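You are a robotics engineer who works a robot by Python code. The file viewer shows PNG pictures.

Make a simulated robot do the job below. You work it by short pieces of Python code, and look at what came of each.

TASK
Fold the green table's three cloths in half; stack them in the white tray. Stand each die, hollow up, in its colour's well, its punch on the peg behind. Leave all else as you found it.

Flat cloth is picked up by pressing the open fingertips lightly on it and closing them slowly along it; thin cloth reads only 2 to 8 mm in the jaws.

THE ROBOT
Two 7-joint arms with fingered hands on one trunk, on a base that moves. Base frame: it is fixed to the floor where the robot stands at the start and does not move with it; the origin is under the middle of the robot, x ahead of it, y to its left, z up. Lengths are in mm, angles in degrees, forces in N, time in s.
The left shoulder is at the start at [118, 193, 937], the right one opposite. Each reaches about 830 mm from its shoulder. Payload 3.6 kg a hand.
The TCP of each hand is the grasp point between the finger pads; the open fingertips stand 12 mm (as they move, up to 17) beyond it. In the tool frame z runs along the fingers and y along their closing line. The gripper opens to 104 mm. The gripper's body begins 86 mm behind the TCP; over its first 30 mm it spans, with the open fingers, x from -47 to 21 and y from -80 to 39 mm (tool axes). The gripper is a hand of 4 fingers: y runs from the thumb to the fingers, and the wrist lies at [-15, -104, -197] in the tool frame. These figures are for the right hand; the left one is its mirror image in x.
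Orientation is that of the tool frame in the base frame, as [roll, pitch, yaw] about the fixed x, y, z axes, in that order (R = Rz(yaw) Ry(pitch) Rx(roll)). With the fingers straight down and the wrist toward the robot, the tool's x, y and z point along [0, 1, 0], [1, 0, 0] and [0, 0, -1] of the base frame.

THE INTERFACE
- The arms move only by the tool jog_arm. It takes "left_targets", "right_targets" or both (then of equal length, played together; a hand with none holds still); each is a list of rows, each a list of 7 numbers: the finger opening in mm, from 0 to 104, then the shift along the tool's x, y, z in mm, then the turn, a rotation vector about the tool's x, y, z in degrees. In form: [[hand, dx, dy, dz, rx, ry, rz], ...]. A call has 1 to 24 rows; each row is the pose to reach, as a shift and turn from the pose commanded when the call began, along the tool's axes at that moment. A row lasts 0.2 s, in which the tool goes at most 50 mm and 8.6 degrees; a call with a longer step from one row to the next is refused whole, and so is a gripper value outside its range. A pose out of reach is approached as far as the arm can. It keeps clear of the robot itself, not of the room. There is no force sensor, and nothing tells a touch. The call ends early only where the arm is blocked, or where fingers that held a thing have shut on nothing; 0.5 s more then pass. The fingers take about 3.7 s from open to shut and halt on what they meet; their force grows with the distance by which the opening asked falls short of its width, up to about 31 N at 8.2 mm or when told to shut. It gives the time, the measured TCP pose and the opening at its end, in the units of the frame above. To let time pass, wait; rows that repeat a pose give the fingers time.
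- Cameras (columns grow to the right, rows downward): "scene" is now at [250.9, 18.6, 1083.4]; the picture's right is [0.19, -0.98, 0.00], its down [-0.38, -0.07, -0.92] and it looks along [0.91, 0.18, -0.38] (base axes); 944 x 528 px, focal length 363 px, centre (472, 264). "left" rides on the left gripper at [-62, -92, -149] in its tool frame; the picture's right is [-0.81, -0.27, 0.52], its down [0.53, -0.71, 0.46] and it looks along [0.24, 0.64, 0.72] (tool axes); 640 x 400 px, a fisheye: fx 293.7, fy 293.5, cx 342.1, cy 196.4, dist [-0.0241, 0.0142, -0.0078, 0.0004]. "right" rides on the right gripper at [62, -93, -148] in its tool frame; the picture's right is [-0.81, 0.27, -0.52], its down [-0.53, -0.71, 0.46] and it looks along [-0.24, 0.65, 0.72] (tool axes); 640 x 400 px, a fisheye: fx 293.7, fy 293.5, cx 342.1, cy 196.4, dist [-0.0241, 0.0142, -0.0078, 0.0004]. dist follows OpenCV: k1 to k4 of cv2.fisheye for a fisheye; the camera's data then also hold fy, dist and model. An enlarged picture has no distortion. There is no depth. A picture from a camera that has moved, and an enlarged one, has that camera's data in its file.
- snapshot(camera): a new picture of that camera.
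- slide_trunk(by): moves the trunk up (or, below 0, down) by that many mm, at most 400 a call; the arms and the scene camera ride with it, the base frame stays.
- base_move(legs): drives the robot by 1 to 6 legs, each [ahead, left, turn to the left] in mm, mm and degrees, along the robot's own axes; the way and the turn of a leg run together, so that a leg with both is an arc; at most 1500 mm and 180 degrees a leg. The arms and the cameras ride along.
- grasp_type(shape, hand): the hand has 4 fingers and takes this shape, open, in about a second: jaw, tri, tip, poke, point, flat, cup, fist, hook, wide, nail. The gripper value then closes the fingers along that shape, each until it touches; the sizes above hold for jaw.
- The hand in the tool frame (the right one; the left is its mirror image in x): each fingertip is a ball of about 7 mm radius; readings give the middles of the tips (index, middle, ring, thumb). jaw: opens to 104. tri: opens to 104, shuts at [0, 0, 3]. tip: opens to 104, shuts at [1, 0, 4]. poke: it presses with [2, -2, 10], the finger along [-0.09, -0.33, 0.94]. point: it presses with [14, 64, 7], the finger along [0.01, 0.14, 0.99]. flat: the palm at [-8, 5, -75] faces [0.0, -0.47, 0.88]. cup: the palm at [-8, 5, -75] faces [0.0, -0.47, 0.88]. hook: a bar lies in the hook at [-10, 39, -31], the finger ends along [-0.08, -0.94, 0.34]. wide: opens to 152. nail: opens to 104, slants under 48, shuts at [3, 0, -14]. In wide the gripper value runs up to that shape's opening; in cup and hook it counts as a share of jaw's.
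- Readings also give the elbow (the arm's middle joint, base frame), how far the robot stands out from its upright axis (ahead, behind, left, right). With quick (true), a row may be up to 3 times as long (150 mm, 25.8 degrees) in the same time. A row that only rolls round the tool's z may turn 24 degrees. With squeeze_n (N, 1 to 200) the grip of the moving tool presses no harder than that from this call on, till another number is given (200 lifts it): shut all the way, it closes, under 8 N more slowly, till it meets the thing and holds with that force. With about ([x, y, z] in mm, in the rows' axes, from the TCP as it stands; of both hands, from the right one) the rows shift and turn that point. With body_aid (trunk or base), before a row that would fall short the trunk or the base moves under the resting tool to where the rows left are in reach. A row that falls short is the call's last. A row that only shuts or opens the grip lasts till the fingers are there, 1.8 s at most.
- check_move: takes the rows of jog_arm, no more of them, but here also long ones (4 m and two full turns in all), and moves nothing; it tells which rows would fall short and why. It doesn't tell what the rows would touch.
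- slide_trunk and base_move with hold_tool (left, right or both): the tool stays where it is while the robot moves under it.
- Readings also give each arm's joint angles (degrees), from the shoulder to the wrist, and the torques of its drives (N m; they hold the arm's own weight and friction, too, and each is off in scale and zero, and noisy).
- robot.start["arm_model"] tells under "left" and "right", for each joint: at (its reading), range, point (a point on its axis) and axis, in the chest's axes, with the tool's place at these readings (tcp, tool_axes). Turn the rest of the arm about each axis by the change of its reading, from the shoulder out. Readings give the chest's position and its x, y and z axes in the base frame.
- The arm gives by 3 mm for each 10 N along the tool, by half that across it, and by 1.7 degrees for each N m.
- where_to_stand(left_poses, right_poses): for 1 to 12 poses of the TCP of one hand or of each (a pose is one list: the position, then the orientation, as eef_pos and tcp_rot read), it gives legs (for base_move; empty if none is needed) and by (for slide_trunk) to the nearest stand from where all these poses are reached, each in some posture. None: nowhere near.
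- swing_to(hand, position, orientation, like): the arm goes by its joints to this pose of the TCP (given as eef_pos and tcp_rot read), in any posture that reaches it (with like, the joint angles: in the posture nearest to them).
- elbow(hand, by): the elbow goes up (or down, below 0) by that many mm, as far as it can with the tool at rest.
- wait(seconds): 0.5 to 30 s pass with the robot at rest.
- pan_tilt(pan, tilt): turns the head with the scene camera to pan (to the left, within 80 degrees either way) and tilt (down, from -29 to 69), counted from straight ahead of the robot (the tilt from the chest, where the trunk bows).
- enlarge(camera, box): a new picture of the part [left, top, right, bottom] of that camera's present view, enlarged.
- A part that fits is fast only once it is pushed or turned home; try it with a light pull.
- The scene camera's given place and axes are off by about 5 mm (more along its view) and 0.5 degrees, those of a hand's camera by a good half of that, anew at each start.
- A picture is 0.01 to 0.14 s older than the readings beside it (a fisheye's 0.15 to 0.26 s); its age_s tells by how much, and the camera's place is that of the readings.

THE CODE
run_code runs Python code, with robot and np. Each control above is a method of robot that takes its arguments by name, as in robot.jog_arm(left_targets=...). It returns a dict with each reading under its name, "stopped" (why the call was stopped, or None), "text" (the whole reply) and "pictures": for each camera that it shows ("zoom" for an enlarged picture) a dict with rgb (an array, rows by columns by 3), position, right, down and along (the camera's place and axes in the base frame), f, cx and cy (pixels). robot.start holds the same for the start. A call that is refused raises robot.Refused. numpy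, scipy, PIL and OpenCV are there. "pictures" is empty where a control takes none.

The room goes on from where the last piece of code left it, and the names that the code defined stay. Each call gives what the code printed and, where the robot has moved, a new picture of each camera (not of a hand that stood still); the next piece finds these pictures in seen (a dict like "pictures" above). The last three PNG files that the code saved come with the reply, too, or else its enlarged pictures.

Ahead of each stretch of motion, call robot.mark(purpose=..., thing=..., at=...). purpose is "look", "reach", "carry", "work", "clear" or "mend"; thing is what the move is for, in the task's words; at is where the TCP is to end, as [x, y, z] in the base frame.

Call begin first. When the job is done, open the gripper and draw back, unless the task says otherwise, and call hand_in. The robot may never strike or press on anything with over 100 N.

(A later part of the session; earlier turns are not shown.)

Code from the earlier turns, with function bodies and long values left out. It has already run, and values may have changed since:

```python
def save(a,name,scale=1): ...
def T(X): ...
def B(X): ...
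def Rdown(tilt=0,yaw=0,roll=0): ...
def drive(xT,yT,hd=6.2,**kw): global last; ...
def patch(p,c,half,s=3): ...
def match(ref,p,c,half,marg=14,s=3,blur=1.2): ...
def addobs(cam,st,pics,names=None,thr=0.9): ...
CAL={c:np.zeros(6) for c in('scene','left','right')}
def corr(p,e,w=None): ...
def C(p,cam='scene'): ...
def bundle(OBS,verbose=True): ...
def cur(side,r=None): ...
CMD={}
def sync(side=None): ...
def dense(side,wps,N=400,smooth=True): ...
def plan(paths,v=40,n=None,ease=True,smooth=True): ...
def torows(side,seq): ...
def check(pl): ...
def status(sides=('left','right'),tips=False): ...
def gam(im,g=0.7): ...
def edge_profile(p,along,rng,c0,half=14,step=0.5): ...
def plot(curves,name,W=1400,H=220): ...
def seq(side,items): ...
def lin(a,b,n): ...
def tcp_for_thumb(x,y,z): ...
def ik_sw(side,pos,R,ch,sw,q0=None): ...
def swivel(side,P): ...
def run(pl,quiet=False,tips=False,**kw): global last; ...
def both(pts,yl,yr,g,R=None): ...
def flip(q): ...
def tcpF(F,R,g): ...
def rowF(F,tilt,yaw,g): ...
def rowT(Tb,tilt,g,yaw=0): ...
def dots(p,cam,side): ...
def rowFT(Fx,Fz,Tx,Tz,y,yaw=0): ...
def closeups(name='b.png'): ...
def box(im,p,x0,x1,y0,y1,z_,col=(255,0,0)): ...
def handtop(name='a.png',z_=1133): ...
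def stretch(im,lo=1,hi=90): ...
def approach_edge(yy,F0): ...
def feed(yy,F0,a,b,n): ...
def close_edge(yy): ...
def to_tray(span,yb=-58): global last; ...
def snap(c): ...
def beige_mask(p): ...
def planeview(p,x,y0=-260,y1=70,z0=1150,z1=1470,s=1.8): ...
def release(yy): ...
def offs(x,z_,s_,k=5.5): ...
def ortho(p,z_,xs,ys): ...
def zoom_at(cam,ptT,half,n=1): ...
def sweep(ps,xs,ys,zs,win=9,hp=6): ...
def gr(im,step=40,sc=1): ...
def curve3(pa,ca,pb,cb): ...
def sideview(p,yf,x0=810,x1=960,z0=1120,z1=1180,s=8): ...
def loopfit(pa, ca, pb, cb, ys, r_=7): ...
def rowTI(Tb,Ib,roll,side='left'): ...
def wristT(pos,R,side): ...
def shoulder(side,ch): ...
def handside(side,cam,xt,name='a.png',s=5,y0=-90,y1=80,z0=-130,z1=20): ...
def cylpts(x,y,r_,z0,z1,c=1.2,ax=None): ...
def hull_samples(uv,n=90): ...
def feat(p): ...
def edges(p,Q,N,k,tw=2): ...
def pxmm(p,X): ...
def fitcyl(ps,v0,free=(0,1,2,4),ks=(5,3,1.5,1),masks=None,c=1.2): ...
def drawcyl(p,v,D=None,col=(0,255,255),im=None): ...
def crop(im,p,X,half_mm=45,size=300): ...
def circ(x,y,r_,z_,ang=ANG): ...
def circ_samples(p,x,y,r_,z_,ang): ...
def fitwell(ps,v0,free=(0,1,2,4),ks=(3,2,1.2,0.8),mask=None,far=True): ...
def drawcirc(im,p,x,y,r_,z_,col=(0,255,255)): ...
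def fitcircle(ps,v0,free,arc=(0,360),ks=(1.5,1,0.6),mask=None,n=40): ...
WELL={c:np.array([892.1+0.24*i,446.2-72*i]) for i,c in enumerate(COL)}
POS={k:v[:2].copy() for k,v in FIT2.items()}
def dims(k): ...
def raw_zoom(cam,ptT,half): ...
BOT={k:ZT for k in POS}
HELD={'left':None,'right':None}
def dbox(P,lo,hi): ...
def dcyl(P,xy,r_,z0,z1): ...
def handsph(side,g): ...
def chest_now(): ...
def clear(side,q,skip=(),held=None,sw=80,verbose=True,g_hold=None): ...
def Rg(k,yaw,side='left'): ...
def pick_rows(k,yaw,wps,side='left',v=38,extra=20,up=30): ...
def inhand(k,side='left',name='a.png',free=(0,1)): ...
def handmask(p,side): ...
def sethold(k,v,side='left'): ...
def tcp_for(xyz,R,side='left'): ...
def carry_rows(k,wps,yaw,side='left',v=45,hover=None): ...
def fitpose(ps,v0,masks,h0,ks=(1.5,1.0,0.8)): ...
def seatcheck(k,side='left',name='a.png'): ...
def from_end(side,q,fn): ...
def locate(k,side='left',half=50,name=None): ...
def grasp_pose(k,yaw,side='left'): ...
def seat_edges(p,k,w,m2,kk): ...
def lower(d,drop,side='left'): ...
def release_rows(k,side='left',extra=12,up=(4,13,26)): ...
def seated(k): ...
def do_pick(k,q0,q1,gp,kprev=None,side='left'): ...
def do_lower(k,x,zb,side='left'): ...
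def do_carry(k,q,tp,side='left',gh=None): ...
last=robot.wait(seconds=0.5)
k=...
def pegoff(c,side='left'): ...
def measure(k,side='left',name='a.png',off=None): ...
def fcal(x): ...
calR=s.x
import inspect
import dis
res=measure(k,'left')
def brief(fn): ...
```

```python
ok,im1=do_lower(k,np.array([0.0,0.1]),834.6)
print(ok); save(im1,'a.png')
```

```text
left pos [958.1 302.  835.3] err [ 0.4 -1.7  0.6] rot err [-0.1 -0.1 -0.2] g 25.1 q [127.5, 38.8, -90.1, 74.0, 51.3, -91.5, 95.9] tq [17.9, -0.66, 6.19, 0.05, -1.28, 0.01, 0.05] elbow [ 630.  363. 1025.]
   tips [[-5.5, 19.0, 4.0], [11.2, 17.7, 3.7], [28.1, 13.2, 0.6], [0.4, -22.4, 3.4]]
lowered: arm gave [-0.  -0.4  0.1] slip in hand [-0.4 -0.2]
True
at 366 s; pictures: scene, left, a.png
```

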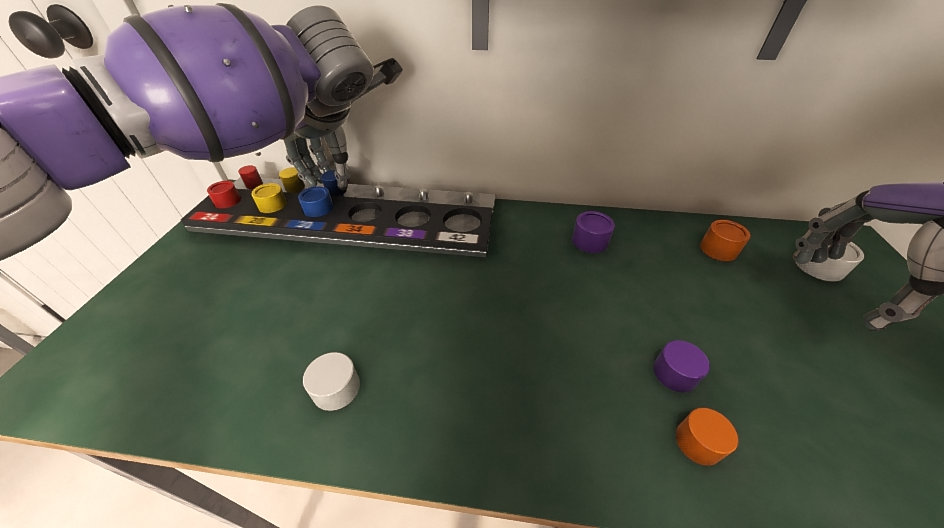

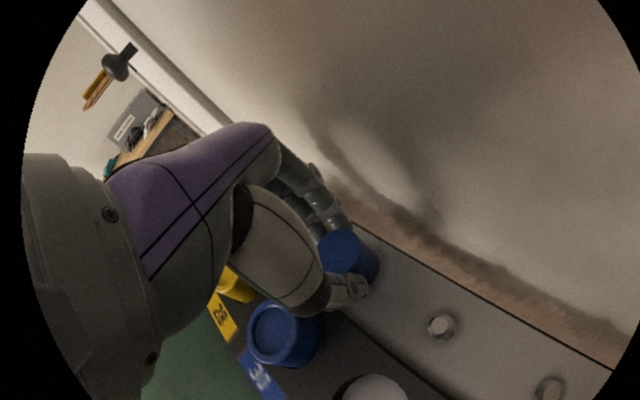

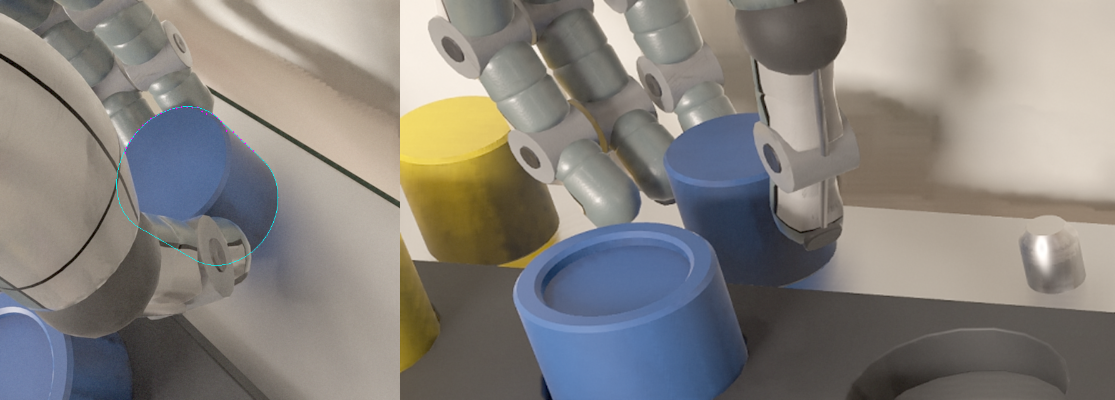

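```python
brief(from_end); brief(Rg); brief(grasp_pose); brief(plan); brief(clear); brief(run)
print(POS); print(BOT); print(CAL)
```

```text
list CMD side =keep list q -1 CMD side = 
 fn 
 keep CMD side = 
 
 keep CMD side = 


 
 k 0 'die' bool(==) Rdown 1.5 yaw 0 Rdown 2 yaw, side 'left' bool(==) -3 3

 
 Rg k, yaw side =R, k 0 'die' bool(==) 26 22 =hz 
 np r_ POS k ZT hz + R np array side 'left' bool(==) 1.7 -1.7 -1.6 3.4 @ - R

 
 
 paths items s_ w =s_, w s_ dense s_, w 0 =D =s_ =w 
 len D values x =x len x 2 =x 1 bool(==) 
 np max D values x =x, x 2 =x 0 =dd, D items s_ x =s_, x s_, x 0 x 1 dd =D =s_ =x 
 max <code object <genexpr> at 0x D values =L 
 ease <code object prof at 0x55ff2 =prof 
 n 
 1 =n 
 np diff np r_ 0 prof n max L * v bool(>) n 1 += =n np diff np r_ 0 prof n max L * v bool(>) 
 
 prof n =fr =out True =ok 
 D items =s_ =P =rot =d 
 np r_ 0 np cumsum d d sum / =t 1 t -1 = np clip fr 0 1 =f_ 
 smooth len P 2 bool(>) PchipInterpolator t P f_ np stack range 3 i =i np interp f_ t P None None i =i 1 =pos 
 Slerp t rot f_ =rr 
 paths, s_ 1 =g 
 g CMD s_ 2 =g 
 np isscalar g np full n float g =gs 
 np interp f_ g a b =a =b a =b =a g a b =a =b b =b =a =gs 
 range n i =i pos i rr i as_matrix gs i =i out, s_ = 
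 np vstack P 0 pos =pp 
 np linalg norm np diff pp 0 ('axis',) 1 ('axis',) max 49 bool(>) False =ok 
 Rot concatenate rot 0 rr =ra 
 np degrees ra 1 None ra None -1 inv * magnitude max 8.4 bool(>) False =ok 
 
 ok out 
 n 1 += =n 
 
 
 =w =s_ 
 
 =x 
 
 =x 
 
 =x =s_ 
 
 =i 
 
 =b =a 
 
 =b =a 
 
 =i

 
 
 chest_now =ch shoulder side, ch =sh =res 
 res <code object upd at 0x7f5d92 =upd 
 0 =reach 
 enumerate q =i =p, R =g 
 handsph side, g_hold g max g, g_hold =H, p H None None None 3 R T @ + =P H None None 3 =rr 
 wristT p, R side =w w sh - =a np linalg norm a =L_ a L_ /= =a max reach L_ =reach 
 14409.309999999983 L_ 2 ** + 2 L_ * / =t np sqrt max 98219.55999999998 t t * - 0 =h np array (0, 0, -1.0) =d d a a d @ * -= =d d np linalg norm d /= =d np cross a d side 'left' bool(==) 1 -1 * =o 
 sh a t * + h d np cos np radians sw * o np sin np radians sw * + * + =el 
 np vstack P w w 0.2 el w - * + w 0.42 el w - * + el =P np r_ rr 48 50 66 65 =rr 
 held 
 held =k =c_ dims k =r0 =h0 p, R c_ 0 @ + =c0 R c_ 1 @ =Ra 
 np stack np cos ANG None None 6 np sin ANG None None 6 0 ANG None None 6 * 1 =u 
 np vstack u r0 * u r0 * 0.5 * u r0 * 0 0 h0 + Ra T @ c0 + =Ph np vstack P Ph =P np r_ rr np zeros len Ph =rr 
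 upd 'shelf' dbox P (787, -314, 1110.8) (1004, 125.5, 1165) rr - min i upd 'wall' 1004 P None None 0 - rr - min i 
 upd 'plate' dbox P (840, 45, 800) 930 487 ZP rr - min i upd 'base' dbox P (840, 45, 800) 985 487 ZF rr - min i 
 COL =c upd 'peg' dcyl P PEG c 7 ZF 824.4 rr - min i 
 POS =k 
 k skip held k held 0 bool(==) 
 dims k =r0 =h0 upd k 1 ' ' + k 0 + dcyl P POS k r0 BOT k BOT k h0 + rr - min i 
 
 
 verbose print 'clear:' ', ' join <code object <genexpr> at 0x sorted res items <code object <lambda> at 0x7 ('key',) None 7 '| reach' round reach 'rows' len q 
 res

 
 len next iter pl values =n int np ceil n 24 / =k int np ceil n, k / =m 
 range 0 n, m =a 
 robot jog_arm () pl items s_ q =s_, q s_ '_targets' + torows s_, q a, a m + =q =s_ kw =r, r =last 
 pl items =s_, q list q, a a, m + -1 CMD s_ = 
 r items k_ v =k_, v k_ KEYS k_, v =ex =k_ =v 
 ex print 'EXTRA' ex 
 any <code object <genexpr> at 0x pl any <code object <genexpr> at 0x ex =bad 
 r 'stopped' bad 
 print 'STOPPED' r 'stopped' bad status pl keys True 
 pl =s_ sync s_ 
 
 
 quiet status pl keys tips 
 
 
 =q =s_ 
 
 =v =k_
{('die', 'yellow'): array([891.54, 373.9 ]), ('die', 'red'): array([891.3, 445.9]), ('die', 'blue'): array([891.78, 301.9 ]), ('die', 'purple'): array([892.32, -95.43]), ('die', 'orange'): array([ 897.11, -268.36]), ('die', 'white'): array([ 879.72, -387.31]), ('punch', 'white'): array([634.7 , 170.46]), ('punch', 'blue'): array([854.83, -18.03]), ('punch', 'yellow'): array([954.56, 374.  ]), ('punch', 'purple'): array([ 694.96, -160.32]), ('punch', 'orange'): array([ 628.33, -163.13]), ('punch', 'red'): array([954.3 , 445.95])}
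{('die', 'yellow'): 810.0, ('die', 'red'): 810.0, ('die', 'blue'): 810.0, ('die', 'purple'): 800.3, ('die', 'orange'): 800.3, ('die', 'white'): 800.3, ('punch', 'white'): 800.3, ('punch', 'blue'): 800.3, ('punch', 'yellow'): 810.0, ('punch', 'purple'): 800.3, ('punch', 'orange'): 800.3, ('punch', 'red'): 810.0}
{'scene': array([-4.61,  0.04,  2.86, -0.24, -0.25, -0.05]), 'left': array([ 2.55,  1.57,  4.11, -0.08,  0.03, -0.13]), 'right': array([ 3.28, -0.41, -1.51, -0.16, -0.09, -0.3 ])}
at 366 s; pictures: none, as the robot has not moved
```

```python
kp=k
q0=release_rows(kp,'left',extra=10)
def f():
    return plan({'left':([(np.array([935,310,878.]),Rdown(2,55,-2)),(np.array([850,345,885.]),Rdown(2,35,0)),(np.array([720,370,885.]),Rdown(2,0,0))],[(0,CMD['left'][2]),(1,55)])},v=45)['left']
q1=from_end('left',q0,f)
res=clear('left',q0+q1,skip=kp)
print(check({'left':q0+q1})['text'][:300])
```

```text
clear: blue punch 3@0, yellow punch 5@0, plate 9@2, wall 12@0, base 13@0, peg 14@0, blue die 22@7 | reach 515 rows 17
check: every row is in reach
left fingertips at the last pose, as now bent (base frame): [[696.0, 441.0, 882.0], [693.0, 458.0, 882.0], [686.0, 474.0, 886.0], [654.0, 442.0, 882.0]]
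every row is in reach
left fingertips at the last pose, as now bent (base frame): [[696.0, 441.0, 882.0], [693.0, 458.0, 882.0], [686.0, 474.0, 886.0], [654.0, 442.0, 882.0]]
at 366 s; pictures: scene
```

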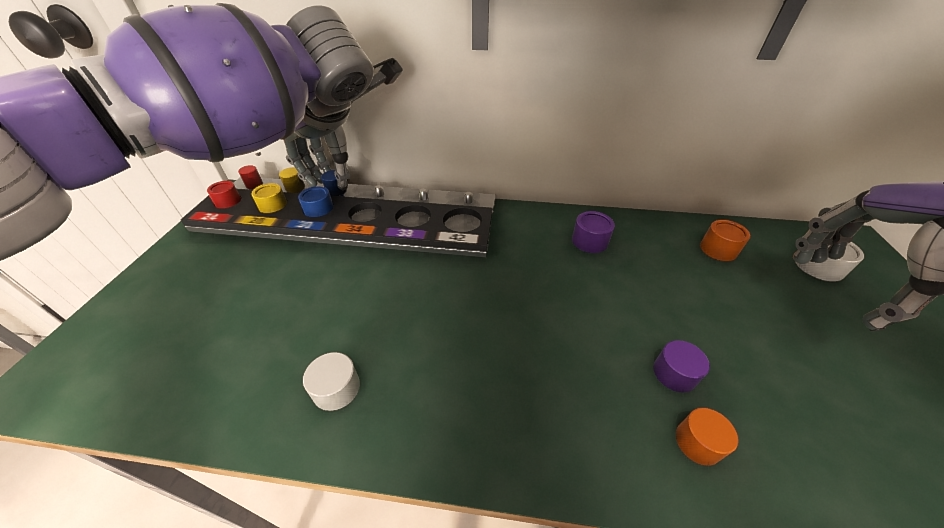

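```python
robot.mark(purpose='clear',thing='blue punch',at=B(q1[-1][0]).tolist())
run({'left':q0+q1})
print(seated(('punch','blue')))
print(seated(('punch','yellow')))
```

```text
left pos [720.4 369.8 886.2] err [ 0.4 -0.2  1.2] rot err [ 0.1 -0.2 -0.3] g 53.9 q [134.0, 98.5, -84.4, 128.5, 76.4, -67.1, 33.3] tq [5.28, -2.9, 6.38, 0.24, -0.24, 0.59, 0.0] elbow [ 352.  506. 1023.]
('punch', 'blue') sideways 0.5 height over seat -0.9 e 0.02
[[[195.71 182.53 169.47]
  [195.18 181.86 168.88]
  [195.18 181.9  168.88]
  ...
  [211.57 200.09 186.44]
  [211.23 200.42 186.44]
  [211.74 200.69 186.82]]

 [[195.49 182.81 168.69]
  [194.95 181.73 168.3 ]
  [194.95 181.73 168.43]
  ...
  [211.24 199.47 186.21]
  [211.64 200.31 186.21]
  [211.68 200.16 186.26]]

 [[195.6  182.32 168.56]
  [195.67 182.44 168.68]
  [196.18 182.49 169.23]
  ...
  [210.36 199.25 185.49]
  [210.74 199.64 185.91]
  [211.02 199.93 186.21]]

 ...

 [[ 81.14 105.46 145.95]
  [ 80.45 104.51 145.55]
  [ 80.18 104.66 145.87]
  ...
  [ 66.58  62.07  58.94]
  [ 66.78  62.28  59.16]
  [ 67.08  61.77  58.62]]

 [[ 81.05 104.93 146.88]
  [ 80.08 104.84 146.23]
  [ 80.95 104.86 146.27]
  ...
  [ 67.68  63.23  60.14]
  [ 67.7   63.25  60.16]
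  [ 68.74  63.2   61.2 ]]

 [[ 79.76 104.45 145.91]
  [ 78.66 103.79 145.33]
  [ 80.22 104.57 145.93]
  ...
  [ 66.01  61.91  58.77]
  [ 65.52  62.35  59.23]
  [ 65.99  61.77  58.85]]]
('punch', 'yellow') sideways -0.7 height over seat -0.7 e 0.03
[[[221.07 207.6  193.51]
  [220.82 207.89 193.24]
  [221.07 207.6  193.27]
  ...
  [196.01 183.19 169.38]
  [196.14 183.19 169.27]
  [196.38 183.98 169.66]]

 [[220.62 207.12 193.02]
  [220.62 207.68 193.02]
  [220.46 207.12 192.77]
  ...
  [196.19 183.23 168.88]
  [196.38 183.3  169.1 ]
  [196.38 183.69 169.56]]

 [[220.41 207.49 193.4 ]
  [220.41 207.58 192.79]
  [220.18 207.49 192.75]
  ...
  [195.78 182.68 168.05]
  [195.78 183.23 168.67]
  [196.04 183.56 169.05]]

 ...

 [[186.21 157.31  49.04]
  [186.46 157.93  51.86]
  [185.47 156.84  50.98]
  ...
  [113.02 131.91 170.76]
  [113.62 132.08 171.21]
  [114.36 132.52 171.55]]

 [[186.81 157.98  51.31]
  [186.3  157.44  51.97]
  [185.66 157.03  51.37]
  ...
  [114.16 131.91 170.99]
  [114.22 132.17 171.21]
  [113.99 132.84 171.43]]

 [[187.66 158.94  51.97]
  [186.79 158.11  50.59]
  [185.95 157.83  51.95]
  ...
  [113.49 131.91 170.99]
  [114.36 131.92 171.  ]
  [113.91 131.94 171.01]]]
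at 370 s; pictures: scene, left, 1023_zoom.png, 1025_zoom.png, 1026_zoom.png
```

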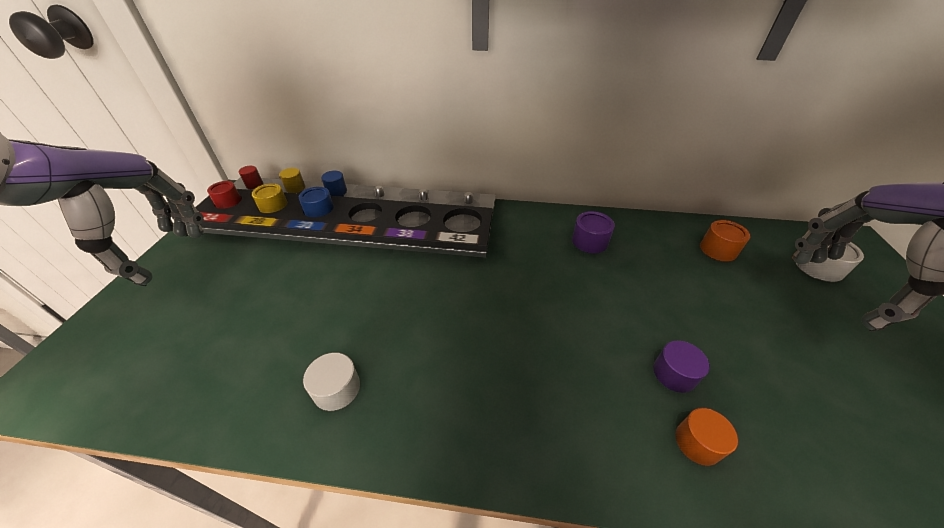

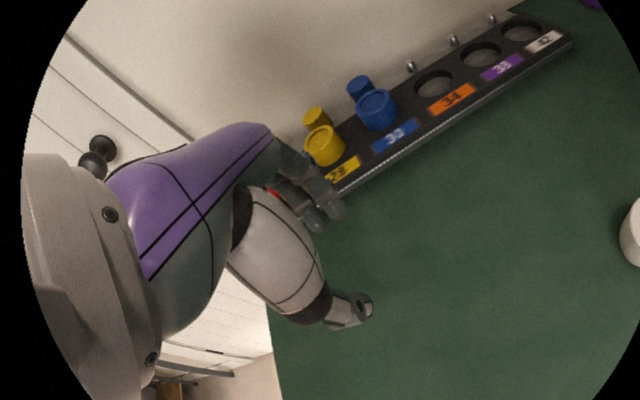

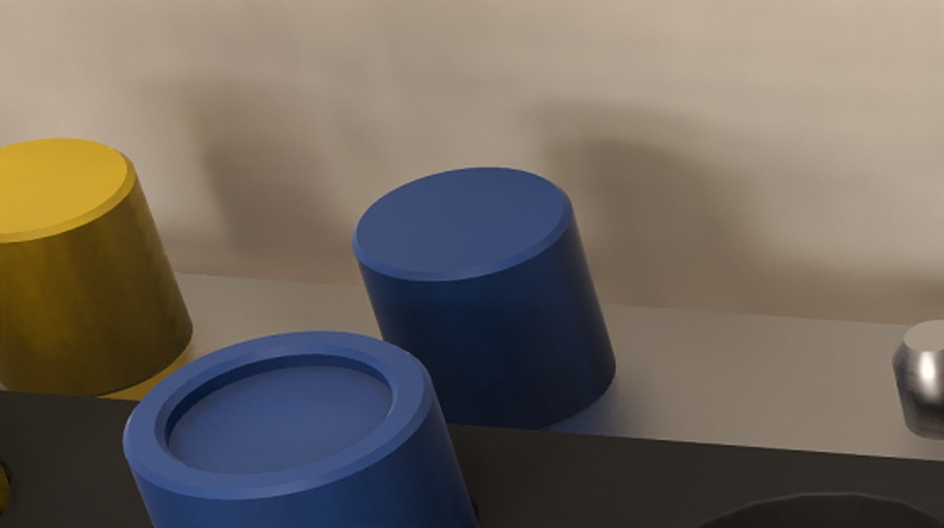

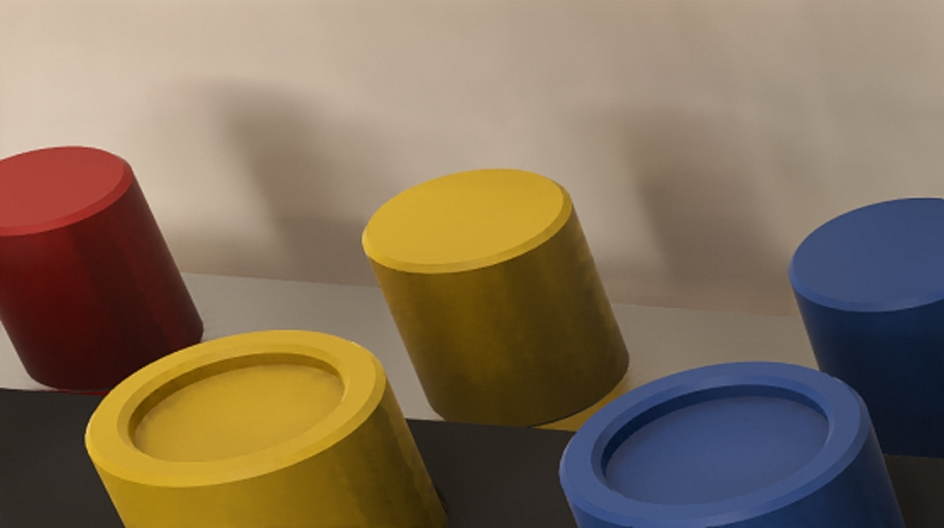

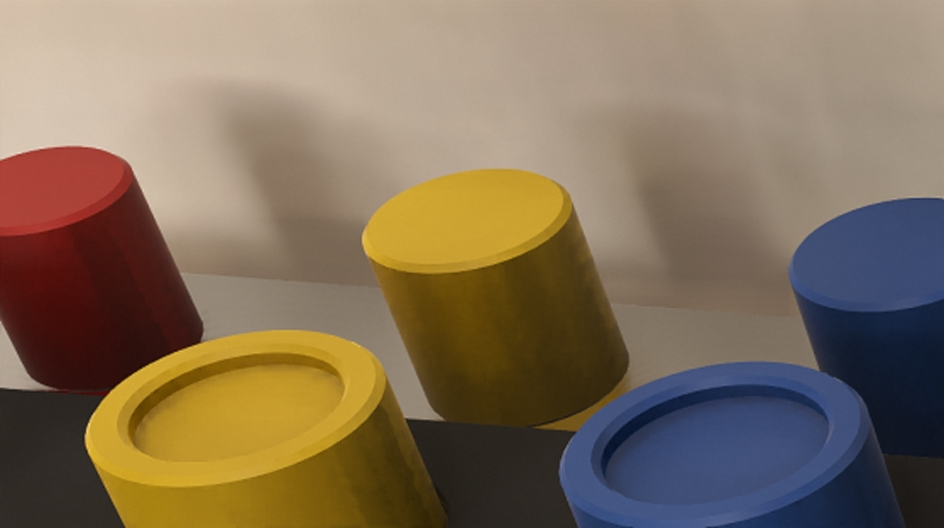

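```python
k=('die','orange'); side='right'
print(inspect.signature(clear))
print(POS[k], locate(k,'scene',40))
POS[k]=locate(k,'scene',40)
def swivel(side):
    ch=chest_now(); sh=shoulder(side,ch); p,R=cur(side); w=wristT(p,R,side)
    el=T(np.array(last[side+'_elbow'])) if side+'_elbow' in last else None
    if el is None:
        print([kk for kk in last if 'elb' in kk]); return
    a=w-sh; L_=np.linalg.norm(a); a/=L_
    d=np.array([0,0,-1.]); d-=a*(a@d); d/=np.linalg.norm(d); o=np.cross(a,d)*(1 if side=='left' else -1)
    e=el-sh; e-=a*(a@e)
    return np.degrees(np.arctan2(e@o,e@d)), sh, w, el
print(swivel('right')); print(swivel('left'))
q1,gp=pick_rows(k,12,[(np.array([815,-292,862.]),Rg(k,12,'right'))],side='right',v=40,up=26)
for sw in (90,105,120,130): clear('right',q1,skip=k,sw=sw)
print(check({'right':q1})['text'][:200])
```

```text
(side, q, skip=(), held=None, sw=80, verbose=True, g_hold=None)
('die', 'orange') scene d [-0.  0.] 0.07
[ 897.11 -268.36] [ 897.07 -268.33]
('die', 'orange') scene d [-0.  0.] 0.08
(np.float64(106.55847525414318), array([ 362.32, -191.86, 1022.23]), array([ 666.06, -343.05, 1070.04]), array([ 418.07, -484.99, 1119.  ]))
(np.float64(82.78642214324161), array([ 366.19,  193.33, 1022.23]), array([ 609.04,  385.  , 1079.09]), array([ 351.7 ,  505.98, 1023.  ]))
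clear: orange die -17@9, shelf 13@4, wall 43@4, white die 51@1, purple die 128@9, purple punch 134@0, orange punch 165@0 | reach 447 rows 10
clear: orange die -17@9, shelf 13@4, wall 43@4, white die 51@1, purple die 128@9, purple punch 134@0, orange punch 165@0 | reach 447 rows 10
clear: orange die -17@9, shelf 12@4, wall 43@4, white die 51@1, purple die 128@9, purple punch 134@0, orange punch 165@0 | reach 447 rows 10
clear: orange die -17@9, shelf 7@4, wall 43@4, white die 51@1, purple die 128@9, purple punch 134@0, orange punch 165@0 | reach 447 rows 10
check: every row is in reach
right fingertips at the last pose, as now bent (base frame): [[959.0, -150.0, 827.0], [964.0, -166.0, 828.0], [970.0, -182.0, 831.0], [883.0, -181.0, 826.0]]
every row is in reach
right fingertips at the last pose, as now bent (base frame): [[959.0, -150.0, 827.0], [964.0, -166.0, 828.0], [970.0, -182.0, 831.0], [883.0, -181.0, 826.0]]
at 370 s; pictures: scene, 1029_zoom.png, 1031_zoom.png
```

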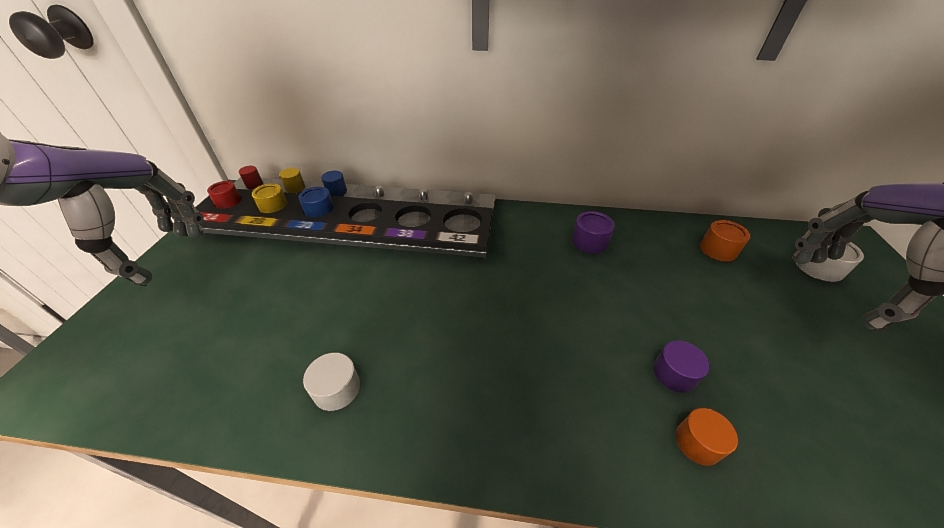

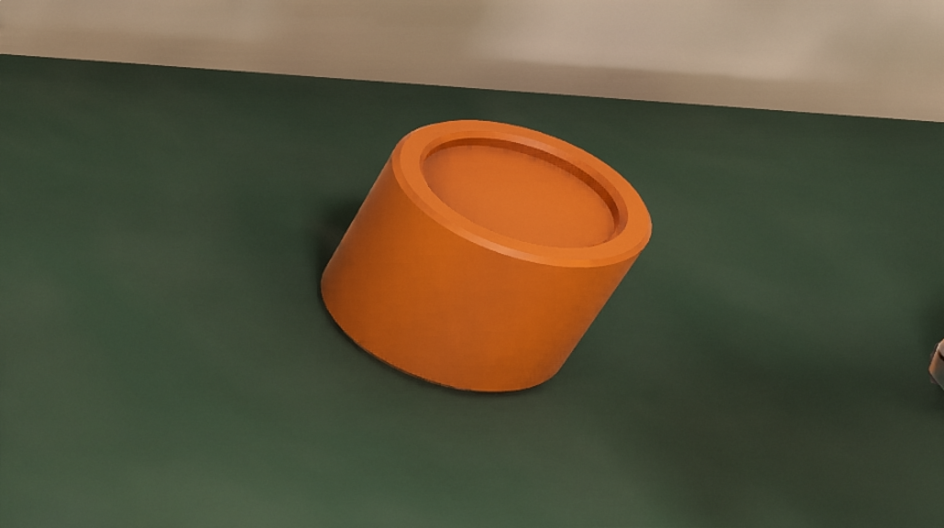

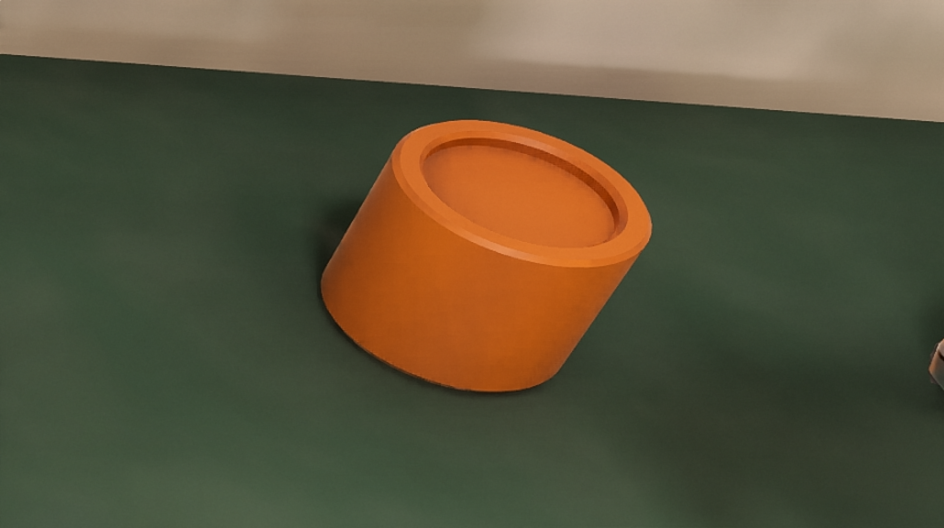

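```python
old=CAL['right'].copy()
for name,cal in (('old',old),('new',np.array(calR))):
    CAL['right']=cal
    print(name)
    for kk in [('die','orange'),('die','purple'),('punch','purple')]:
        try:
            locate(kk,'right',45)
        except Exception as e: print(kk,e)
CAL['right']=old
r1=robot.snapshot(camera='right'); save(r1['pictures']['right']['rgb'],'a.png')
```

```text
old
('die', 'orange') right d [ 1.  -2.1] 0.06
('die', 'purple') right d [ 1.4 -2.1] 0.05
('punch', 'purple') right d [ 1.8 -2.3] 0.08
new
('die', 'orange') right d [ 0.1 -0. ] 0.19
('die', 'purple') right d [-0.1  0.3] 0.06
('punch', 'purple') right d [-0.1  0.1] 0.09
at 370 s; pictures: a.png
```

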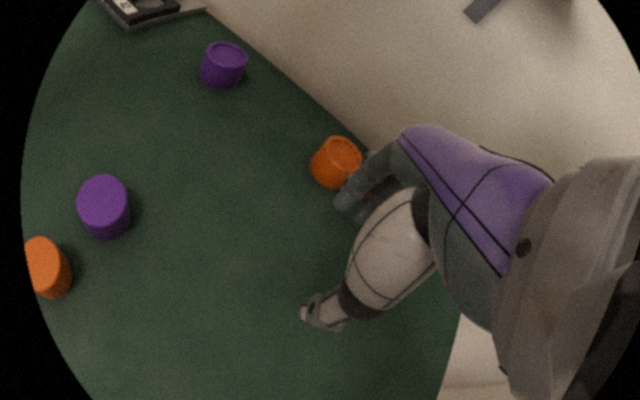

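```python
CAL['right']=np.array(calR)
im=do_pick(k,[],q1,gp,None,'right')
save(im,'a.png'); print(HELD['right']); print(swivel('right'))
```

```text
clear: shelf 13@4, wall 43@4, white die 51@1, purple die 128@9, purple punch 134@0, orange punch 165@0, plate 287@8 | reach 447 rows 10
check: every row is in reach
right fingertips at the last pose, as now bent (base frame): [[959.0, -150.0, 827.0], [964.0, -166.0, 828.0], [970.0, -182.0, 831.0], [883.0, -181.0, 826.0]]
right pos [ 897.9 -267.5  830. ] err [-0.3 -1.2  0.3] rot err [-0.1 -0.  -0.1] g 38.5 q [-13.8, 134.3, 31.0, 95.8, 93.1, -26.7, 34.6] tq [13.57, 4.9, 6.79, -3.54, -0.08, 0.61, 0.13] elbow [ 552. -406. 1148.]
   tips [[5.8, 26.0, 4.4], [-10.8, 26.2, 4.2], [-27.7, 19.6, 0.2], [-0.2, -27.8, 3.6]]
grip fit 0.08 moved [-0.9 -0.2]
in hand [-0.6 -2.6 29.6]
(('die', 'orange'), (array([-0.55, -2.6 , 29.64]), array([[-0.21,  0.98, -0.  ],
       [ 0.98,  0.21,  0.03],
       [ 0.03,  0.  , -1.  ]])))
(np.float64(128.04771096168434), array([ 362.51, -191.88, 1022.23]), array([ 794.11, -304.38, 1024.24]), array([ 552.38, -406.03, 1148.  ]))
at 374 s; pictures: scene, right, a.png
```

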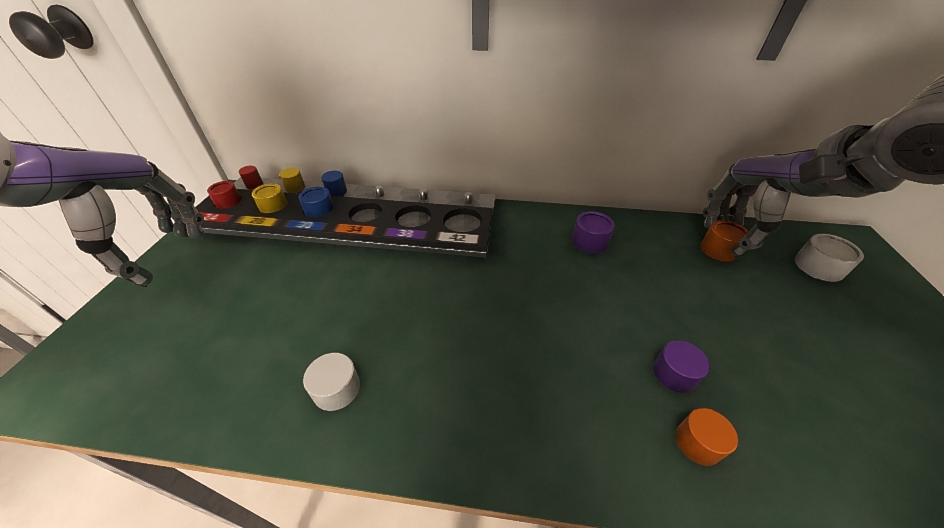

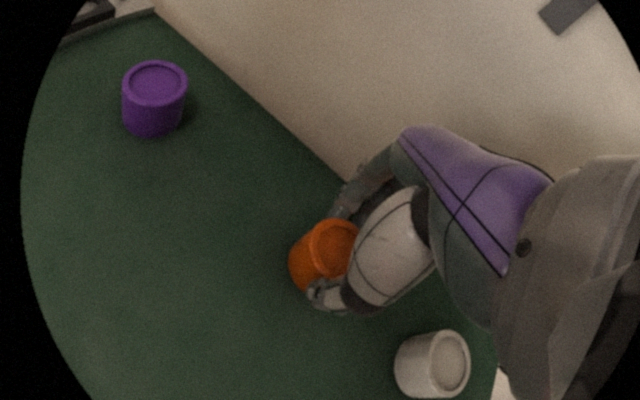

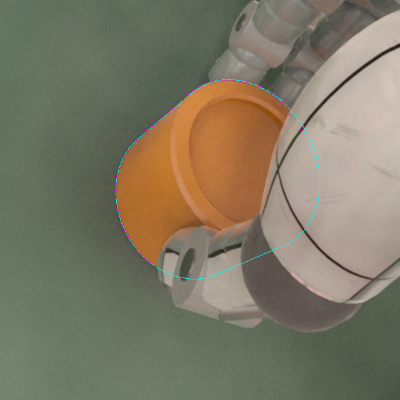

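```python
robot.mark(purpose='carry',thing='orange die',at=B(np.r_[WELL['orange'],840]).tolist())
r=robot.elbow(hand='right',by=-130); last=r
print(r['text'][:300]); status(['right'])
print(swivel('right'))
am=robot.start['arm_model']['right']
print([ (j['range']) for j in (am['joints'] if 'joints' in am else [])], am.keys() if hasattr(am,'keys') else type(am))
```

```text
clock: 375.7
left_eef_pos: [676.2, 445.2, 885.2]
left_tcp_rot: [177.9, -0.1, 96.0]
left_gripper_width: 53.9
left_shape: jaw
left_fingertips: [[-6.1, 33.4, 3.8], [11.2, 33.4, 4.7], [27.8, 34.6, 0.0], [-0.7, -35.0, 2.9]]
left_joint angles: [135.0, 98.5, -85.3, 128.5, 76.4, -67.3, 33.4]
left_joint torq
right pos [ 897.9 -268.1  829.9] err [-0.3 -1.8  0.2] rot err [-0.2  0.1 -0.1] g 38.2 q [-51.7, 120.3, 88.6, 95.8, 72.8, -55.2, 29.3] tq [14.23, 0.13, 8.09, -0.2, -0.26, 0.67, 0.15] elbow [ 543. -448. 1025.]
(np.float64(90.56908065877118), array([ 362.72, -191.8 , 1021.41]), array([ 794.4 , -304.59, 1024.35]), array([ 542.77, -448.24, 1025.  ]))
[] dict_keys(['at', 'range', 'point', 'axis', 'slides', 'tcp', 'tool_axes'])
at 376 s; pictures: scene
```

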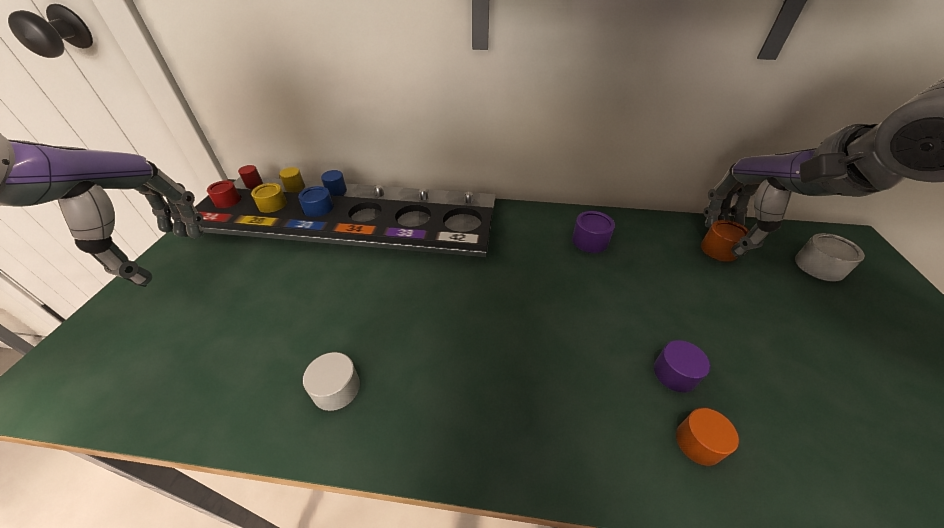

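```python
print(am['range']); print(am['at'])
print([kk for kk in last.keys()])
from scipy.spatial.transform import Rotation as Rot
def armfk(side,qd):
    m=robot.start['arm_model'][side]
    P=np.array(m['point'],float); A=np.array(m['axis'],float); at=np.array(m['at'],float)
    Rm=np.eye(3); t=np.zeros(3); pts=[];axs=[]
    for i in range(7):
        p=Rm@P[i]+t; a=Rm@A[i]; a/=np.linalg.norm(a); pts.append(p); axs.append(a)
        Ri=Rot.from_rotvec(a*np.radians(qd[i]-at[i])).as_matrix()
        Rm=Ri@Rm; t=Ri@(t-p)+p
    return Rm@np.array(m['tcp'])+t, Rm@np.array(m['tool_axes']).T, np.array(pts), np.array(axs)
print({kk:last[kk] for kk in last if 'chest' in kk})
p,R,pts,axs=armfk('right',last['right_joint angles'])
print(p,R,pts)
```

```text
[[-66.0, 170.0], [-23.0, 147.0], [-147.0, 147.0], [2.0, 144.0], [-164.0, 164.0], [-115.0, 115.0], [-172.0, 172.0]]
[154.38, 61.54, -68.43, 127.87, -89.46, 101.37, -114.83]
['stopped', 'text', 'clock', 'left_eef_pos', 'left_tcp_rot', 'left_gripper_width', 'left_shape', 'left_fingertips', 'left_joint angles', 'left_joint torques', 'left_elbow', 'right_eef_pos', 'right_tcp_rot', 'right_gripper_width', 'right_shape', 'right_fingertips', 'right_joint angles', 'right_joint torques', 'right_elbow', 'trunk travel left (down, up)', 'robot x, y, heading', 'stands out', 'chest position', 'chest axes', 'head pan, tilt', 'pictures']
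{'chest position': [346.5, 38.6, 1033.4], 'chest axes': [[0.7967, 0.0784, -0.5993], [-0.098, 0.9952, 0.0], [0.5964, 0.0588, 0.8005]]}
[ 563.79 -263.69  168.44] [[-0.17  0.77  0.62]
 [ 0.98  0.21  0.  ]
 [-0.13  0.61 -0.79]] [[  20.   -124.6     0.  ]
 [  20.   -192.6     0.  ]
 [  57.06 -273.41   29.29]
 [ 163.7  -447.27  112.69]
 [ 237.05 -416.52  167.64]
 [ 364.08 -301.1   261.94]
 [ 416.65 -293.95  247.57]]
at 376 s; pictures: none, as the robot has not moved
```

```python
def chestTF():
    c=np.array(last['chest position']); Ax=np.array(last['chest axes']).T
    return c,Ax
RTB=np.stack([B(np.eye(3)[i]*1000)-B(np.zeros(3)) for i in range(3)],1)/1000   # T->B rotation
def simarm(side,q,q_start=None,verbose=True):
    c,Ax=chestTF(); qd=np.array(last[side+'_joint angles'] if q_start is None else q_start,float); out=[]
    rng=np.array(robot.start['arm_model'][side]['range'])
    for (p,R,g) in q:
        pc=Ax.T@(B(p)-c); Rc=Ax.T@RTB@R
        p0,R0,_,_=armfk(side,qd); dr=Rot.from_matrix(Rc@R0.T).as_rotvec()
        for f in np.linspace(0,1,7)[1:].tolist()+[1,1]:
            pt=p0+(pc-p0)*f; Rt=Rot.from_rotvec(dr*f).as_matrix()@R0
            pp,RR,pts,axs=armfk(side,qd)
            J=np.vstack([np.cross(axs,pp-pts).T/1000,axs.T])
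            e=np.r_[(pt-pp)/1000,Rot.from_matrix(Rt@RR.T).as_rotvec()]
            qd=qd+np.degrees(J.T@np.linalg.solve(J@J.T+1e-5*np.eye(6),e))
        pp,RR,pts,axs=armfk(side,qd)
        el=T(c+Ax@pts[3]); out.append((qd.copy(),el,T(c+Ax@pts[5]),T(c+Ax@pts[6])))
    if verbose:
        for o in out[::max(1,len(out)//6)]+[out[-1]]: print(o[0].round(0),o[1].round(0),o[2].round(0))
    return out
o=simarm('right',q1,[20.2,109.2,15.5,122.0,84.1,-44.6,33.7])
c0=CMD['right'][0]
for yaw in (35,45):
    q,tp=carry_rows(k,[(c0+[-8,3,20],Rg(k,12,'right')),(np.array([830,-215,858.]),Rg(k,15,'right')),(np.array([785,-90,864.]),Rg(k,22,'right')),(np.array([790,80,866.]),Rg(k,yaw-4,'right')),(np.array([845,185,866.]),Rg(k,yaw,'right'))],yaw,side='right',v=42)
    print(yaw,tp); clear('right',q,held=HELD['right'],g_hold=40,sw=90)
    print(check({'right':q})['text'][:100])
    o=simarm('right',q)
```

```text
[ 14. 113.  18. 119.  84. -40.  35.] [ 437. -475. 1133.] [ 682. -338. 1064.]
[  5. 121.  23. 113.  86. -35.  37.] [ 472. -456. 1150.] [ 715. -328. 1056.]
[ -3. 127.  27. 106.  90. -32.  36.] [ 505. -436. 1157.] [ 748. -318. 1052.]
[ -9. 132.  31.  99.  95. -30.  32.] [ 535. -415. 1157.] [ 782. -308. 1050.]
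[-11. 134.  33.  96.  97. -30.  31.] [ 545. -408. 1155.] [ 794. -304. 1050.]
[-12. 134.  32.  96.  96. -29.  32.] [ 548. -408. 1152.] [ 794. -304. 1040.]
[-13. 134.  31.  96.  94. -27.  33.] [ 551. -407. 1150.] [ 794. -304. 1031.]
[-14. 134.  31.  96.  94. -27.  34.] [ 553. -406. 1148.] [ 794. -304. 1025.]
[-14. 134.  31.  96.  93. -27.  34.] [ 553. -406. 1148.] [ 794. -304. 1024.]
[-14. 134.  31.  96.  93. -27.  34.] [ 553. -406. 1148.] [ 794. -304. 1024.]
[-14. 134.  31.  96.  93. -27.  34.] [ 553. -406. 1148.] [ 794. -304. 1024.]
35 [893.2 231.4 862.9]
clear: shelf 4@14, plate 12@17, base 23@17, blue die 28@17, peg 34@17, blue punch 45@17, purple die 49@7 | reach 570 rows 18
check: right hand would fall short: row 10, 11, 12, 13, 14, 15, 16, 17, 18 (row 10: joint 2 at its end (1 is at the shoulder); short by 11.0 mm and 1.0 degrees; another posture of the arm reaches the last pose; with body_aid the robot looks for a place from which the rows are in reach)
right fingertips at the last pose, as now bent (base frame): [[878.0, 347.0, 860.0], [890.0, 335.0, 860.0], [897.0, 318.0, 864.0], [842.0, 308.0, 860.0]]
right hand would fall short: row 10, 11, 12, 13, 14, 15, 16, 17, 18 (row 10: joint 2 at its end (1 i
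[-51. 120.  89.  97.  74. -56.  29.] [ 541. -449. 1029.] [ 791. -303. 1035.]
[-48. 116.  90. 115.  70. -62.  41.] [ 522. -461. 1036.] [ 728. -258. 1052.]
[-47. 128.  90. 125.  65. -69.  56.] [ 574. -422. 1045.] [ 689. -157. 1058.]
[-47. 149.  90. 116.  63. -71.  63.] [ 642. -331. 1052.] [ 697.  -47. 1060.]
[-47. 169.  90.  97.  64. -69.  59.] [ 673. -226. 1053.] [ 724.   59. 1060.]
[-49. 189.  92.  62.  69. -62.  40.] [ 667. -119. 1043.] [ 793.  141. 1059.]
[-50. 195.  93.  49.  71. -60.  33.] [ 658.  -88. 1040.] [ 812.  156. 1057.]
45 [892.92 231.58 862.9 ]
clear: shelf 2@17, plate 12@17, base 23@17, blue die 25@17, peg 34@17, blue punch 45@17, purple die 49@7 | reach 573 rows 18
check: right hand would fall short: row 11, 12, 13, 14, 15, 16, 17, 18 (row 11: joint 2 at its end (1 is at the shoulder); short by 42.0 mm and 5.0 degrees; another posture of the arm reaches the last pose; with body_aid the robot looks for a place from which the rows are in reach)
right fingertips at the last pose, as now bent (base frame): [[874.0, 349.0, 860.0], [888.0, 339.0, 860.0], [898.0, 324.0, 864.0], [845.0, 305.0, 860.0]]
right hand would fall short: row 11, 12, 13, 14, 15, 16, 17, 18 (row 11: joint 2 at its end (1 is at
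[-51. 120.  89.  97.  74. -56.  29.] [ 541. -449. 1029.] [ 791. -303. 1035.]
[-48. 116.  90. 115.  70. -62.  41.] [ 522. -461. 1036.] [ 728. -258. 1052.]
[-47. 128.  90. 125.  65. -69.  56.] [ 574. -422. 1045.] [ 689. -157. 1058.]
[-47. 147.  91. 116.  66. -67.  55.] [ 638. -338. 1050.] [ 704.  -57. 1060.]
[-48. 167.  91.  96.  69. -63.  46.] [ 672. -236. 1050.] [ 738.   46. 1060.]
[-50. 187.  93.  60.  76. -58.  26.] [ 668. -125. 1040.] [ 807.  128. 1059.]
[-51. 194.  94.  47.  78. -57.  19.] [ 660.  -92. 1037.] [ 826.  143. 1057.]
at 376 s; pictures: scene
```

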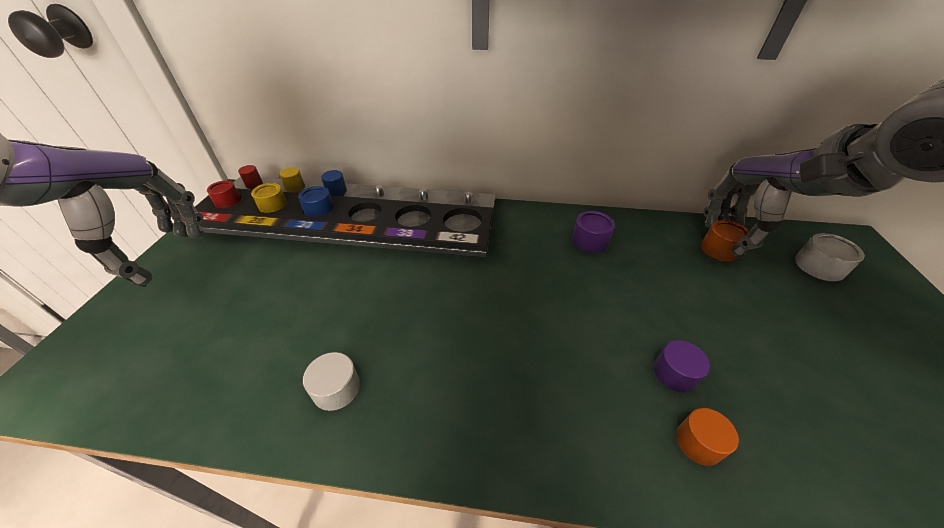

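```python
def ik(side,p,R,q_init):
    o=simarm(side,[(p,R,0)]*3,q_init,False); return o[-1]
def jpath(side,qa,qb,n=13):
    c,Ax=chestTF(); out=[]
    for f in np.linspace(0,1,n):
        qd=qa+(qb-qa)*f; pp,RR,pts,axs=armfk(side,qd)
        out.append((T(c+Ax@pp),RTB.T@Ax@RR,T(c+Ax@pts[3])))
    return out
for A,yA,Bp,yB in [((760,-290,868),12,(760,-290,885),12),((740,-300,872),12,(740,-280,885),12),((760,-270,870),12,(740,-200,890),15),((740,-290,875),12,(760,-150,890),20)]:
    qA=plan({'right':([(c0+[-8,0,20],Rg(k,12,'right')),(np.array([830,-275,858.]),Rg(k,12,'right')),(np.array(A,float),Rg(k,yA,'right'))],0)},v=42)['right']
    oa=simarm('right',qA,verbose=False)[-1]; qa=oa[0]
    qb0=qa.copy(); qb0[0]+=180; qb0[1]=180-qb0[1]; qb0[2]-=180
    ob=ik('right',np.array(Bp,float),Rg(k,yB,'right'),qb0); qb=ob[0]
    print(qa.round(0),oa[1].round(0),qb.round(0),ob[1].round(0))
    jp=jpath('right',qa,qb)
    print('  ',[tuple(x[0].round(0).astype(int).tolist()) for x in jp[::2]], 'tilt',[int(np.degrees(np.arccos(-x[1][2,2]))) for x in jp[::2]])
    clear('right',[(x[0],x[1],0) for x in jp],held=HELD['right'],g_hold=40,sw=95)
```

```text
[-46.  97.  91. 126.  75. -63.  34.] [ 425. -499. 1030.] [135.  83. -87. 125.  77. -66.  33.] [ 427. -498. 1033.]
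   [(760, -290, 868), (754, -317, 875), (748, -334, 877), (746, -334, 874), (749, -320, 873), (755, -300, 876), (760, -290, 885)] tilt [1, 2, 1, 2, 3, 3, 1]
clear: white die 81@7, shelf 86@12, purple punch 102@0, orange punch 141@0, purple die 178@0, wall 187@0, plate 321@0 | reach 329 rows 13
[-46.  92.  92. 129.  76. -64.  32.] [ 401. -503. 1028.] [136.  85. -87. 130.  76. -67.  37.] [ 417. -500. 1032.]
   [(740, -300, 872), (736, -310, 875), (734, -314, 875), (733, -308, 875), (735, -297, 875), (738, -285, 879), (740, -280, 885)] tilt [1, 1, 1, 2, 3, 2, 1]
clear: purple punch 88@11, white die 97@1, shelf 98@12, orange punch 122@11, purple die 184@12, wall 207@0, plate 318@12 | reach 313 rows 13
[-46.  99.  91. 128.  73. -65.  39.] [ 438. -496. 1032.] [137.  72. -87. 134.  72. -71.  50.] [ 479. -482. 1044.]
   [(760, -270, 870), (747, -307, 878), (736, -321, 875), (734, -302, 870), (738, -261, 870), (741, -218, 879), (740, -200, 890)] tilt [1, 2, 2, 6, 9, 7, 1]
clear: purple punch 31@11, orange punch 80@11, shelf 91@0, white die 92@2, purple die 132@12, wall 187@0, plate 244@12 | reach 318 rows 13
[-45.  94.  92. 130.  76. -65.  35.] [ 408. -502. 1029.] [136.  62. -87. 130.  71. -70.  52.] [ 528. -456. 1051.]
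   [(740, -290, 875), (731, -320, 874), (729, -317, 865), (738, -276, 859), (751, -215, 865), (756, -162, 877), (760, -150, 890)] tilt [1, 2, 8, 14, 16, 11, 1]
clear: purple punch 21@9, shelf 79@12, orange punch 84@9, white die 95@4, purple die 95@11, wall 186@12, plate 191@11 | reach 309 rows 13
at 376 s; pictures: none, as the robot has not moved
```

```python
def clear2(side,q,sim,held=None,g_hold=None,skip=()):
    # shelf clearance with the predicted elbow
    best=(1e9,None)
    for i,((p,R,g),o) in enumerate(zip(q,sim)):
        w=wristT(p,R,side); el=o[1]
        P=np.array([w,w+0.2*(el-w),w+0.42*(el-w),w+0.6*(el-w),el]); rr=np.array([48,50,66,66,65])
        d=dbox(P,(787,-314,1110.8),(1004,125.5,1165))-rr
        if d.min()<best[0]: best=(round(float(d.min()),1),i,int(d.argmin()))
    print('  forearm-shelf',best)
A=np.array([742,-295,878.]); Bp=np.array([742,-265,886.]); R12=Rg(k,12,'right')
qA=plan({'right':([(c0+[-8,0,20],R12),(np.array([830,-278,858.]),R12),(A,R12)],0)},v=42)['right']
oa=simarm('right',qA,verbose=False); qa=oa[-1][0]
clear('right',qA,held=HELD['right'],g_hold=40,sw=92); clear2('right',qA,oa)
qb0=qa.copy(); qb0[0]+=180; qb0[1]=180-qb0[1]; qb0[2]-=180
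qb=ik('right',Bp,R12,qb0)[0]; print(qa.round(0),qb.round(0))
jp=jpath('right',qa,qb); print([tuple(x[0].round(0).astype(int).tolist()) for x in jp[::2]])
def second(yaw,hov=-3):
    return carry_rows(k,[(np.array([760,-70,886.]),Rg(k,18,'right')),(np.array([780,110,874.]),Rg(k,yaw,'right')),(np.array([830,210,861.]),Rg(k,yaw,'right'))],yaw,side='right',v=45,hover=np.array([0,0,hov]))
for yaw in (15,22,30):
    q,tp=from_end('right',[(Bp,R12,0)],lambda:second(yaw))
    print(yaw,tp); clear('right',q,held=HELD['right'],g_hold=40,sw=92)
    o=simarm('right',q,qb,False); clear2('right',q,o); print(o[-1][0].round(0),o[-1][1].round(0))
```

```text
clear: shelf 17@1, wall 53@0, white die 60@2, purple punch 101@6, purple die 124@0, orange punch 133@6, plate 289@0 | reach 443 rows 7
  forearm-shelf (16.7, 1, 0)
[-45.  94.  92. 129.  77. -65.  33.] [136.  82. -87. 131.  75. -68.  40.]
[(742, -295, 878), (737, -310, 880), (733, -315, 879), (733, -307, 876), (736, -289, 876), (740, -272, 879), (742, -265, 886)]
15 [893.64 230.91 859.9 ]
clear: plate 9@15, shelf 15@15, base 20@15, blue die 28@15, purple punch 28@3, peg 34@15, blue punch 47@15 | reach 574 rows 16
  forearm-shelf (14.7, 15, 1)
[131. -20. -90.  47.  63. -68.  57.] [ 647.  -63. 1043.]
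22 [893.5 231.1 859.9]
clear: plate 9@15, shelf 12@15, base 20@15, purple punch 28@3, blue die 28@15, peg 34@15, blue punch 45@15 | reach 571 rows 16
  forearm-shelf (11.9, 15, 1)
[131. -17. -89.  49.  65. -65.  50.] [ 652.  -74. 1042.]
30 [893.32 231.29 859.9 ]
clear: plate 9@15, shelf 10@15, base 20@15, blue die 28@15, purple punch 28@3, peg 34@15, blue punch 44@15 | reach 569 rows 16
  forearm-shelf (10.5, 15, 2)
[130. -15. -88.  50.  68. -62.  40.] [ 656.  -84. 1040.]
at 376 s; pictures: none, as the robot has not moved
```

```python
def rpy(R): return Rot.from_matrix(RTB@R).as_euler('xyz',degrees=True).tolist()
print(rpy(cur('right')[1]), last['right_tcp_rot'])
robot.mark(purpose='carry',thing='orange die',at=B(np.r_[WELL['orange'],840]).tolist())
run({'right':qA},tips=True)
r=robot.swing_to(hand='right',position=B(Bp).tolist(),orientation=rpy(R12),like=qb.tolist()); last=r
print(r['stopped'], r['clock'])
CMD['right']=[Bp.copy(),R12.copy(),0]
status(['right'],True)
q,tp=second(24)
print(check({'right':q})['text'][:300])
```

```text
[178.60000000000002, 0.2000000000000003, 108.10000000000001] [178.6, 0.2, 108.1]
right pos [ 741.9 -296.6  878.1] err [-0.1 -1.6  0.1] rot err [-0.2 -0.  -0.1] g 36.6 q [-40.3, 93.4, 87.5, 128.6, 76.8, -64.5, 33.3] tq [8.13, 2.96, 7.65, -1.18, -0.19, 0.51, 0.06] elbow [ 406. -502. 1031.]
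   tips [[5.2, 25.8, 4.0], [-10.8, 26.2, 4.2], [-27.7, 19.6, 0.2], [-1.0, -28.3, 2.8]]
Traceback (most recent call last):
  File "code176", line 6, in <module>
    r=robot.swing_to(hand='right',position=B(Bp).tolist(),orientation=rpy(R12),like=qb.tolist()); last=r
Refused: it found no way there; nothing moved
at 378 s; pictures: scene, right
```

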